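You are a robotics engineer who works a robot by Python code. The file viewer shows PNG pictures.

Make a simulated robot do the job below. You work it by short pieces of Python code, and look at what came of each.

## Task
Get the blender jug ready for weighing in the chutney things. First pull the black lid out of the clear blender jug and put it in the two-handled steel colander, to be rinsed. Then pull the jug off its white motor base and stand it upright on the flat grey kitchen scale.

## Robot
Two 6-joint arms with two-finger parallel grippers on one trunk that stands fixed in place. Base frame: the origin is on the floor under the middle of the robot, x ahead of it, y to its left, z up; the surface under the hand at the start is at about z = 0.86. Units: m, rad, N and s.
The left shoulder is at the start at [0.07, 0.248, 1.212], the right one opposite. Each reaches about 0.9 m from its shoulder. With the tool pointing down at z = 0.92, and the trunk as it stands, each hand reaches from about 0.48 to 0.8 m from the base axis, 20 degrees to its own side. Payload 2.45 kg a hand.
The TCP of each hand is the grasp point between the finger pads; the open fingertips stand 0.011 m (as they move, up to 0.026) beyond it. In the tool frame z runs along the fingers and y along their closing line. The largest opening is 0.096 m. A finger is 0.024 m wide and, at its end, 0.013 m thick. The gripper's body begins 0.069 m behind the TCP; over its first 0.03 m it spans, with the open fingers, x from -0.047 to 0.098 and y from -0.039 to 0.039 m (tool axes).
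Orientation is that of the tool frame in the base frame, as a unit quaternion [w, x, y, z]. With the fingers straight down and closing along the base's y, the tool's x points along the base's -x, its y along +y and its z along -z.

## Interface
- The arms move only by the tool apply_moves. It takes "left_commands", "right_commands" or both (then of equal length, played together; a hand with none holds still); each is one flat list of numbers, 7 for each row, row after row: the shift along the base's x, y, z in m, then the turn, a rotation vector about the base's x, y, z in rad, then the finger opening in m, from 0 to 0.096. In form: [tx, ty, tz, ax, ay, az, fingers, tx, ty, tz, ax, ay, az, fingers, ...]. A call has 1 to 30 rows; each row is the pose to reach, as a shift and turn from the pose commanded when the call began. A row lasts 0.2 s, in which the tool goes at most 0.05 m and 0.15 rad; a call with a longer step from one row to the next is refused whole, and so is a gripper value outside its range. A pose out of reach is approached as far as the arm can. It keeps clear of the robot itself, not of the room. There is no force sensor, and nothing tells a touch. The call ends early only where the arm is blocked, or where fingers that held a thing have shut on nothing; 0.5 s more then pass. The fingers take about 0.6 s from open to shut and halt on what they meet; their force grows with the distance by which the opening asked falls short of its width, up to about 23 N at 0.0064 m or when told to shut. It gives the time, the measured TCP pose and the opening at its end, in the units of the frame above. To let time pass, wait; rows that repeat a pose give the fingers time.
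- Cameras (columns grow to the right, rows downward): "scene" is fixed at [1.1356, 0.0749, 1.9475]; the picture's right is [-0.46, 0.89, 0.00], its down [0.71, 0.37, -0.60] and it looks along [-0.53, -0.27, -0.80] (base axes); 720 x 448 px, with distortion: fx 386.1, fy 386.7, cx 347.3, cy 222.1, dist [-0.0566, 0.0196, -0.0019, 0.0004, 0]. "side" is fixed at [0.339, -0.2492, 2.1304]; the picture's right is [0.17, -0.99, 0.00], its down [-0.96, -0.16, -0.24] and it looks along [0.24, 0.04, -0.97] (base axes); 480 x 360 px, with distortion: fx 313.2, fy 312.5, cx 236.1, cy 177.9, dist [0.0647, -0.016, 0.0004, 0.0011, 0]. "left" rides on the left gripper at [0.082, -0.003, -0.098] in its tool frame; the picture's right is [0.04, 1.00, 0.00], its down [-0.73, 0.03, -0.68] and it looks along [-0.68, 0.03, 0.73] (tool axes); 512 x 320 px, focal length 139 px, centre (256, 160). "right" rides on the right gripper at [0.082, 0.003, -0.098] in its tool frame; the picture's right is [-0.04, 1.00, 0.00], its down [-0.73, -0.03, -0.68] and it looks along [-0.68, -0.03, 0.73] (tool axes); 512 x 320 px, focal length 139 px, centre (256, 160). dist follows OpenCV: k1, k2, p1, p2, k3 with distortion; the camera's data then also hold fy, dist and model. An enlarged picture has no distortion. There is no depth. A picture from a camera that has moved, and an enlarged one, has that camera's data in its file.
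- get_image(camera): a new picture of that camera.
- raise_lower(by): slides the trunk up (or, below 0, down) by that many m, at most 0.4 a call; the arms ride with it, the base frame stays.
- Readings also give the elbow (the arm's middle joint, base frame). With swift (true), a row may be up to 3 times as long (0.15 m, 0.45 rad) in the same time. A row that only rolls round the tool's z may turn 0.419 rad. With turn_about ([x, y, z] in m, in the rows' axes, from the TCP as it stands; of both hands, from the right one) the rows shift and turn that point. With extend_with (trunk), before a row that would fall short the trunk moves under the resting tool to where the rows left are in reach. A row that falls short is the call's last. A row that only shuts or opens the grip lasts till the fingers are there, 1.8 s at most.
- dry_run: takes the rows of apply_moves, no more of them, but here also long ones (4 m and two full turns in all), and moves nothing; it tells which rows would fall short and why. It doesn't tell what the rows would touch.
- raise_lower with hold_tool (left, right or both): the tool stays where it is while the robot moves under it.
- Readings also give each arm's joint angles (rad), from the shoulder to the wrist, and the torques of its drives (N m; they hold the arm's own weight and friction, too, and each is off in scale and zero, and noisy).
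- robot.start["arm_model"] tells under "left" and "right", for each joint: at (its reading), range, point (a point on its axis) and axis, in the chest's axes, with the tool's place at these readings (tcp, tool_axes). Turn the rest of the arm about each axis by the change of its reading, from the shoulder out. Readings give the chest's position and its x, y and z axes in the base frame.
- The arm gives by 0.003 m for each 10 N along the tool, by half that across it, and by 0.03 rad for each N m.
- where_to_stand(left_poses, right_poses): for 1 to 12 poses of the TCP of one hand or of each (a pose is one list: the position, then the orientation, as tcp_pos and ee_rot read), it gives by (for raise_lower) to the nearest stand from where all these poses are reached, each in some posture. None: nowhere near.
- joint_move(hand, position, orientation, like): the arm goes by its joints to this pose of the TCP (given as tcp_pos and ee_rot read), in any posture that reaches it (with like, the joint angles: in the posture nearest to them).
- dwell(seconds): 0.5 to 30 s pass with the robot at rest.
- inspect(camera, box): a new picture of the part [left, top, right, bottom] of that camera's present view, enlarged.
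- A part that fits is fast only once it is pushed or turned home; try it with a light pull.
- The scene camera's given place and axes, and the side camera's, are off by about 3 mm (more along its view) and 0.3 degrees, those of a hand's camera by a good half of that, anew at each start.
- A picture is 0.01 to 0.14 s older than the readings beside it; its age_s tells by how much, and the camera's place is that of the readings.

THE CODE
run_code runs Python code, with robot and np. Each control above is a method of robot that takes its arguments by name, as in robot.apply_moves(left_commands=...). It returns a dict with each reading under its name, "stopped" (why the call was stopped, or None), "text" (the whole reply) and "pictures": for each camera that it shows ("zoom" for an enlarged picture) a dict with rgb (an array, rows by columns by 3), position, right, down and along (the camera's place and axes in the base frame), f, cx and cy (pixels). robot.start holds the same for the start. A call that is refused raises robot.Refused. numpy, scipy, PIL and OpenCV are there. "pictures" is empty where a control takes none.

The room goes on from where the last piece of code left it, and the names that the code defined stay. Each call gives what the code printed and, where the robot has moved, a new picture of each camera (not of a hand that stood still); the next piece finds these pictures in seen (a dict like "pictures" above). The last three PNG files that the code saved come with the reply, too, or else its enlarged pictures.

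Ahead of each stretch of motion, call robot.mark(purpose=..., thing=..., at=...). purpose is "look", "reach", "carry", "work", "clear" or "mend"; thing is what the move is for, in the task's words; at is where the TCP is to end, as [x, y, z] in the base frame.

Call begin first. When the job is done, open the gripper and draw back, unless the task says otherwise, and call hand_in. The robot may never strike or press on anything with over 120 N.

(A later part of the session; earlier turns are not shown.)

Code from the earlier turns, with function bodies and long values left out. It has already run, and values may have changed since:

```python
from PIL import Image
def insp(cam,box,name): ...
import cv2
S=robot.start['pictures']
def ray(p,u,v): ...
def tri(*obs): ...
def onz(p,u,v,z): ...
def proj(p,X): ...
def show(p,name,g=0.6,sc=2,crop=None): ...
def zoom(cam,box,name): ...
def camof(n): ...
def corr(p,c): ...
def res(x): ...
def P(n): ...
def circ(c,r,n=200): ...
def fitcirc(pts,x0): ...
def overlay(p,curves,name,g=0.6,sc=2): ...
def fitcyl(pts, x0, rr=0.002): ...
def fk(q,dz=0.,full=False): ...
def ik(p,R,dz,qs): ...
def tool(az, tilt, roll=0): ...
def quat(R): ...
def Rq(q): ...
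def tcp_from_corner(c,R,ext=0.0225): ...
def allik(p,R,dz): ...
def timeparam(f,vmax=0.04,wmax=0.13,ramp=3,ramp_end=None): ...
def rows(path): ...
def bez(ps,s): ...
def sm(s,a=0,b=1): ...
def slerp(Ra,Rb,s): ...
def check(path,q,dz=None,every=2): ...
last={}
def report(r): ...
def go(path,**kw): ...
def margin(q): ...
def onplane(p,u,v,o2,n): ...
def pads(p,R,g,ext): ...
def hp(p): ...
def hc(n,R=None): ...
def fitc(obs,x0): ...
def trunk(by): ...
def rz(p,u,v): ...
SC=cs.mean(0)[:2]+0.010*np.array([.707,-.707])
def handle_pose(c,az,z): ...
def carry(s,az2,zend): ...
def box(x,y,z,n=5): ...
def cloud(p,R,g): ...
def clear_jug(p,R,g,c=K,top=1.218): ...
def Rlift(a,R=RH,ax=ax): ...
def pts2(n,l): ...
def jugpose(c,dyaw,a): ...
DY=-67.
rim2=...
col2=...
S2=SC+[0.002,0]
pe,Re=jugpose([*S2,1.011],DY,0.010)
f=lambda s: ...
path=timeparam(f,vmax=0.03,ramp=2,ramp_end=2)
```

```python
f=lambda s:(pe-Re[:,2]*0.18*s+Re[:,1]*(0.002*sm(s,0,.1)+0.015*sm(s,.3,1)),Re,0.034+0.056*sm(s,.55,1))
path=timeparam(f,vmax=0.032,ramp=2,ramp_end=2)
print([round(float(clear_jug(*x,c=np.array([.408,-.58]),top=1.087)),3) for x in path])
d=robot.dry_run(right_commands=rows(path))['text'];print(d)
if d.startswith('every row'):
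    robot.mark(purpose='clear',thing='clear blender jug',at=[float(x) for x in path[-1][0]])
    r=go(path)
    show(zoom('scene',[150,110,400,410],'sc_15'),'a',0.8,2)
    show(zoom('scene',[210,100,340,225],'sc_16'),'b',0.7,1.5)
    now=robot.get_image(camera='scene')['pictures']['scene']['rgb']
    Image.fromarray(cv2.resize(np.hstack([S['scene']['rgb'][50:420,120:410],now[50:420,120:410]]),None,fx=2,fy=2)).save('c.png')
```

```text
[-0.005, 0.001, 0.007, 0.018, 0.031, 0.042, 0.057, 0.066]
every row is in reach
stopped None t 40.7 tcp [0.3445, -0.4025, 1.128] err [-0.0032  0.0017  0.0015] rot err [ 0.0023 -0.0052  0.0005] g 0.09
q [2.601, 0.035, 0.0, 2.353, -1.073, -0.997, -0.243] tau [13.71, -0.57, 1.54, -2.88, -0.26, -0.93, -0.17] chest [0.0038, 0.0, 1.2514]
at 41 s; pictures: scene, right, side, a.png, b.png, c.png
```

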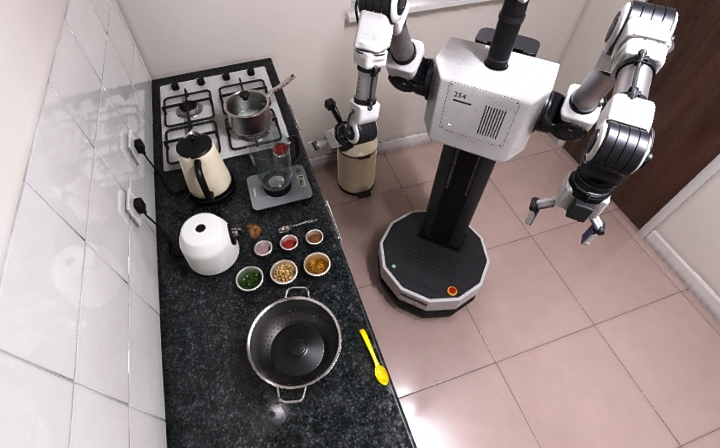

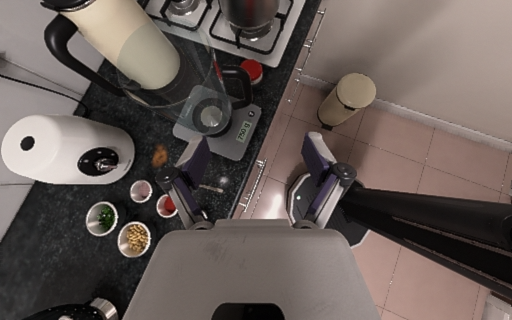

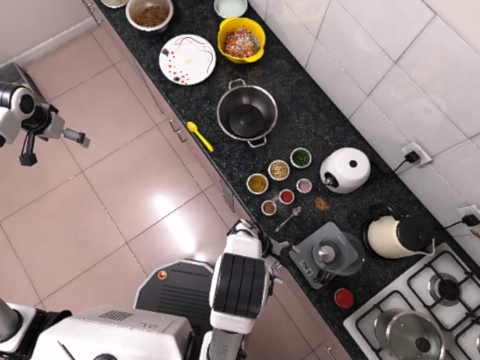

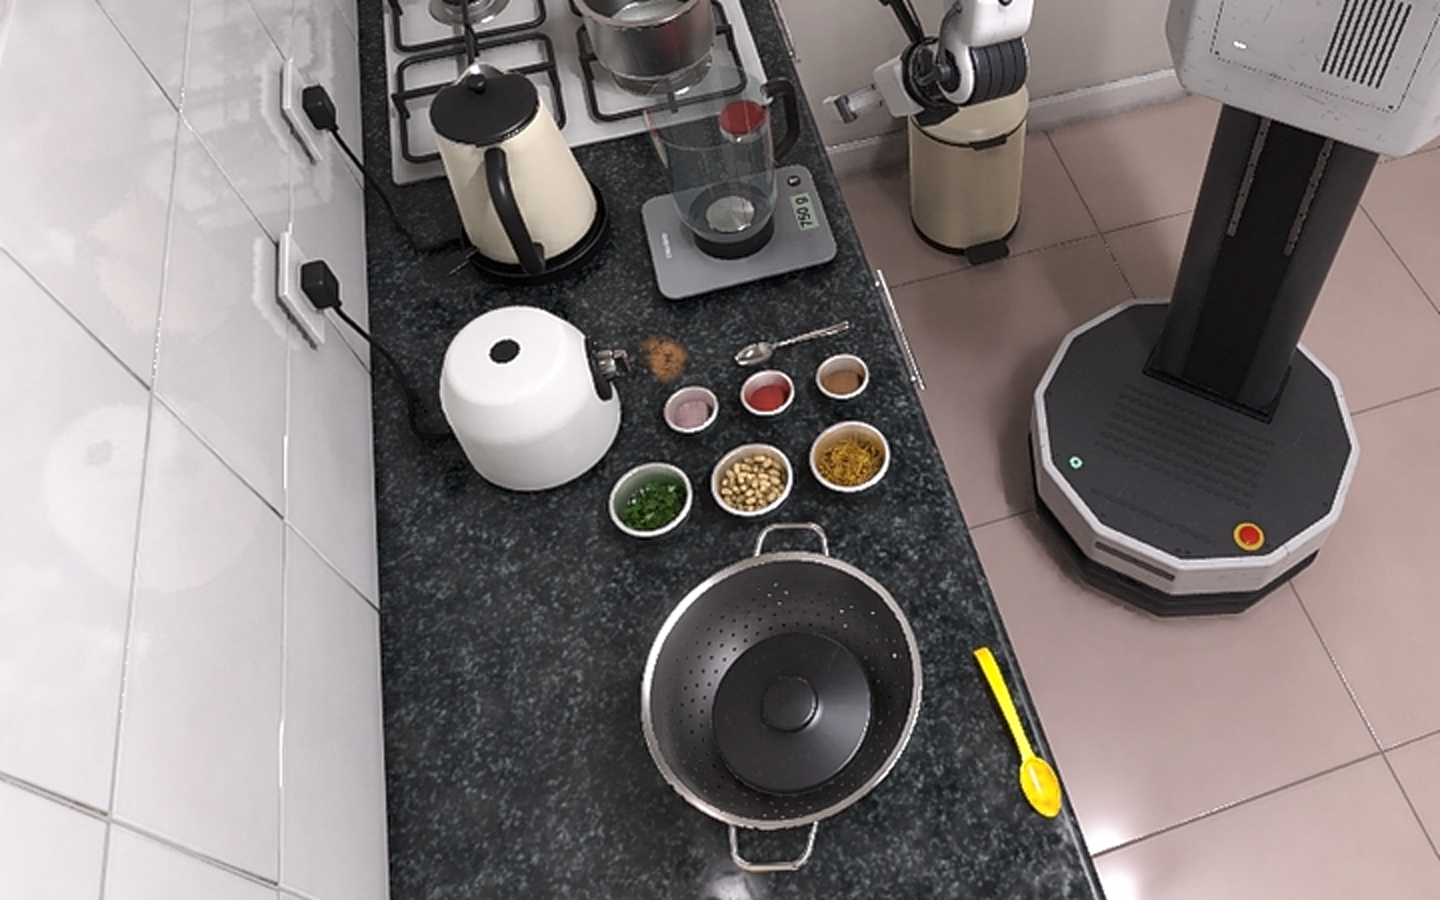

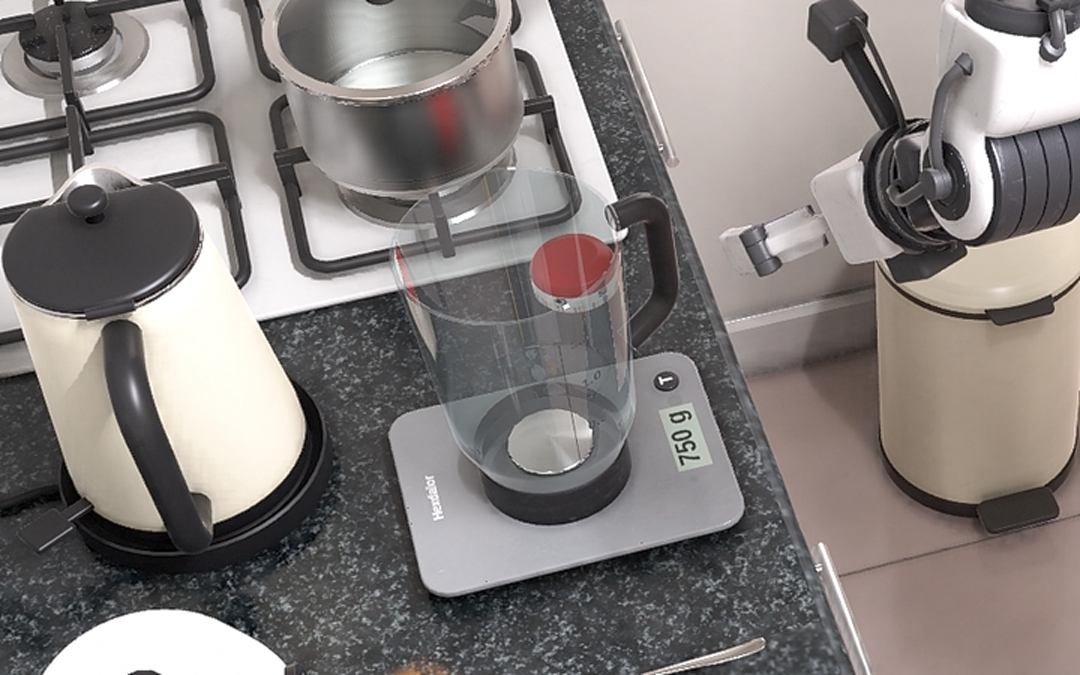

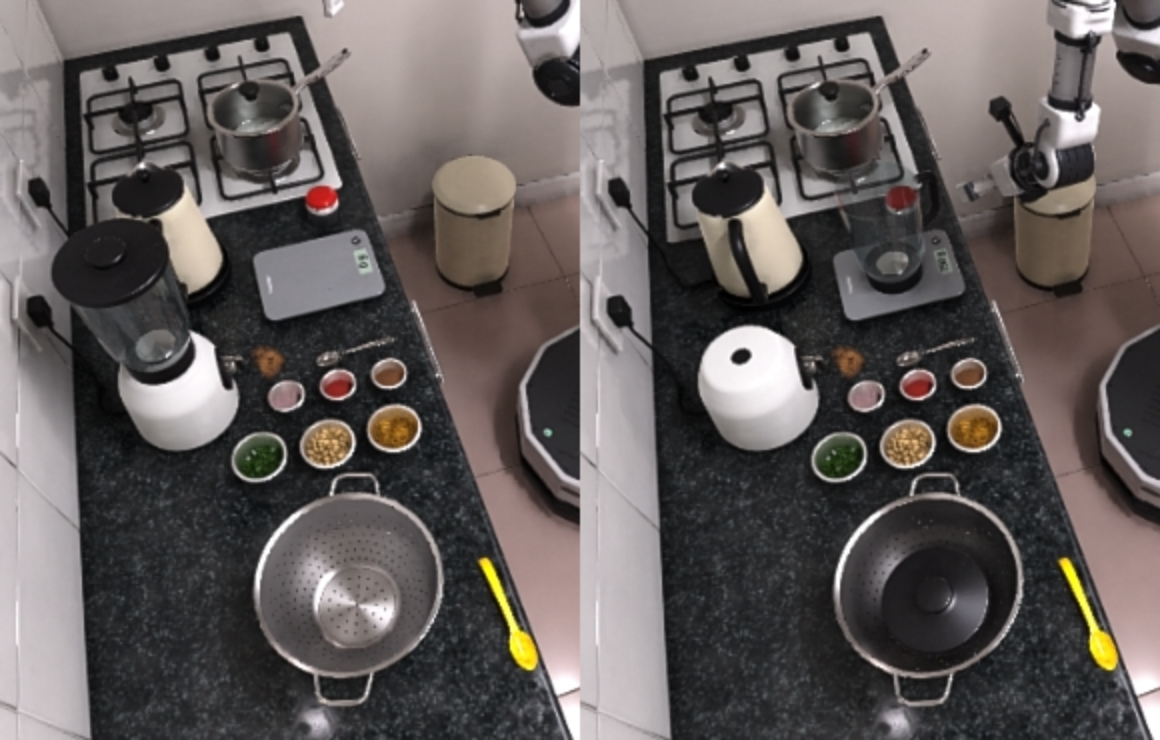

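Request:
hand_in()

```text
Handed in.
```

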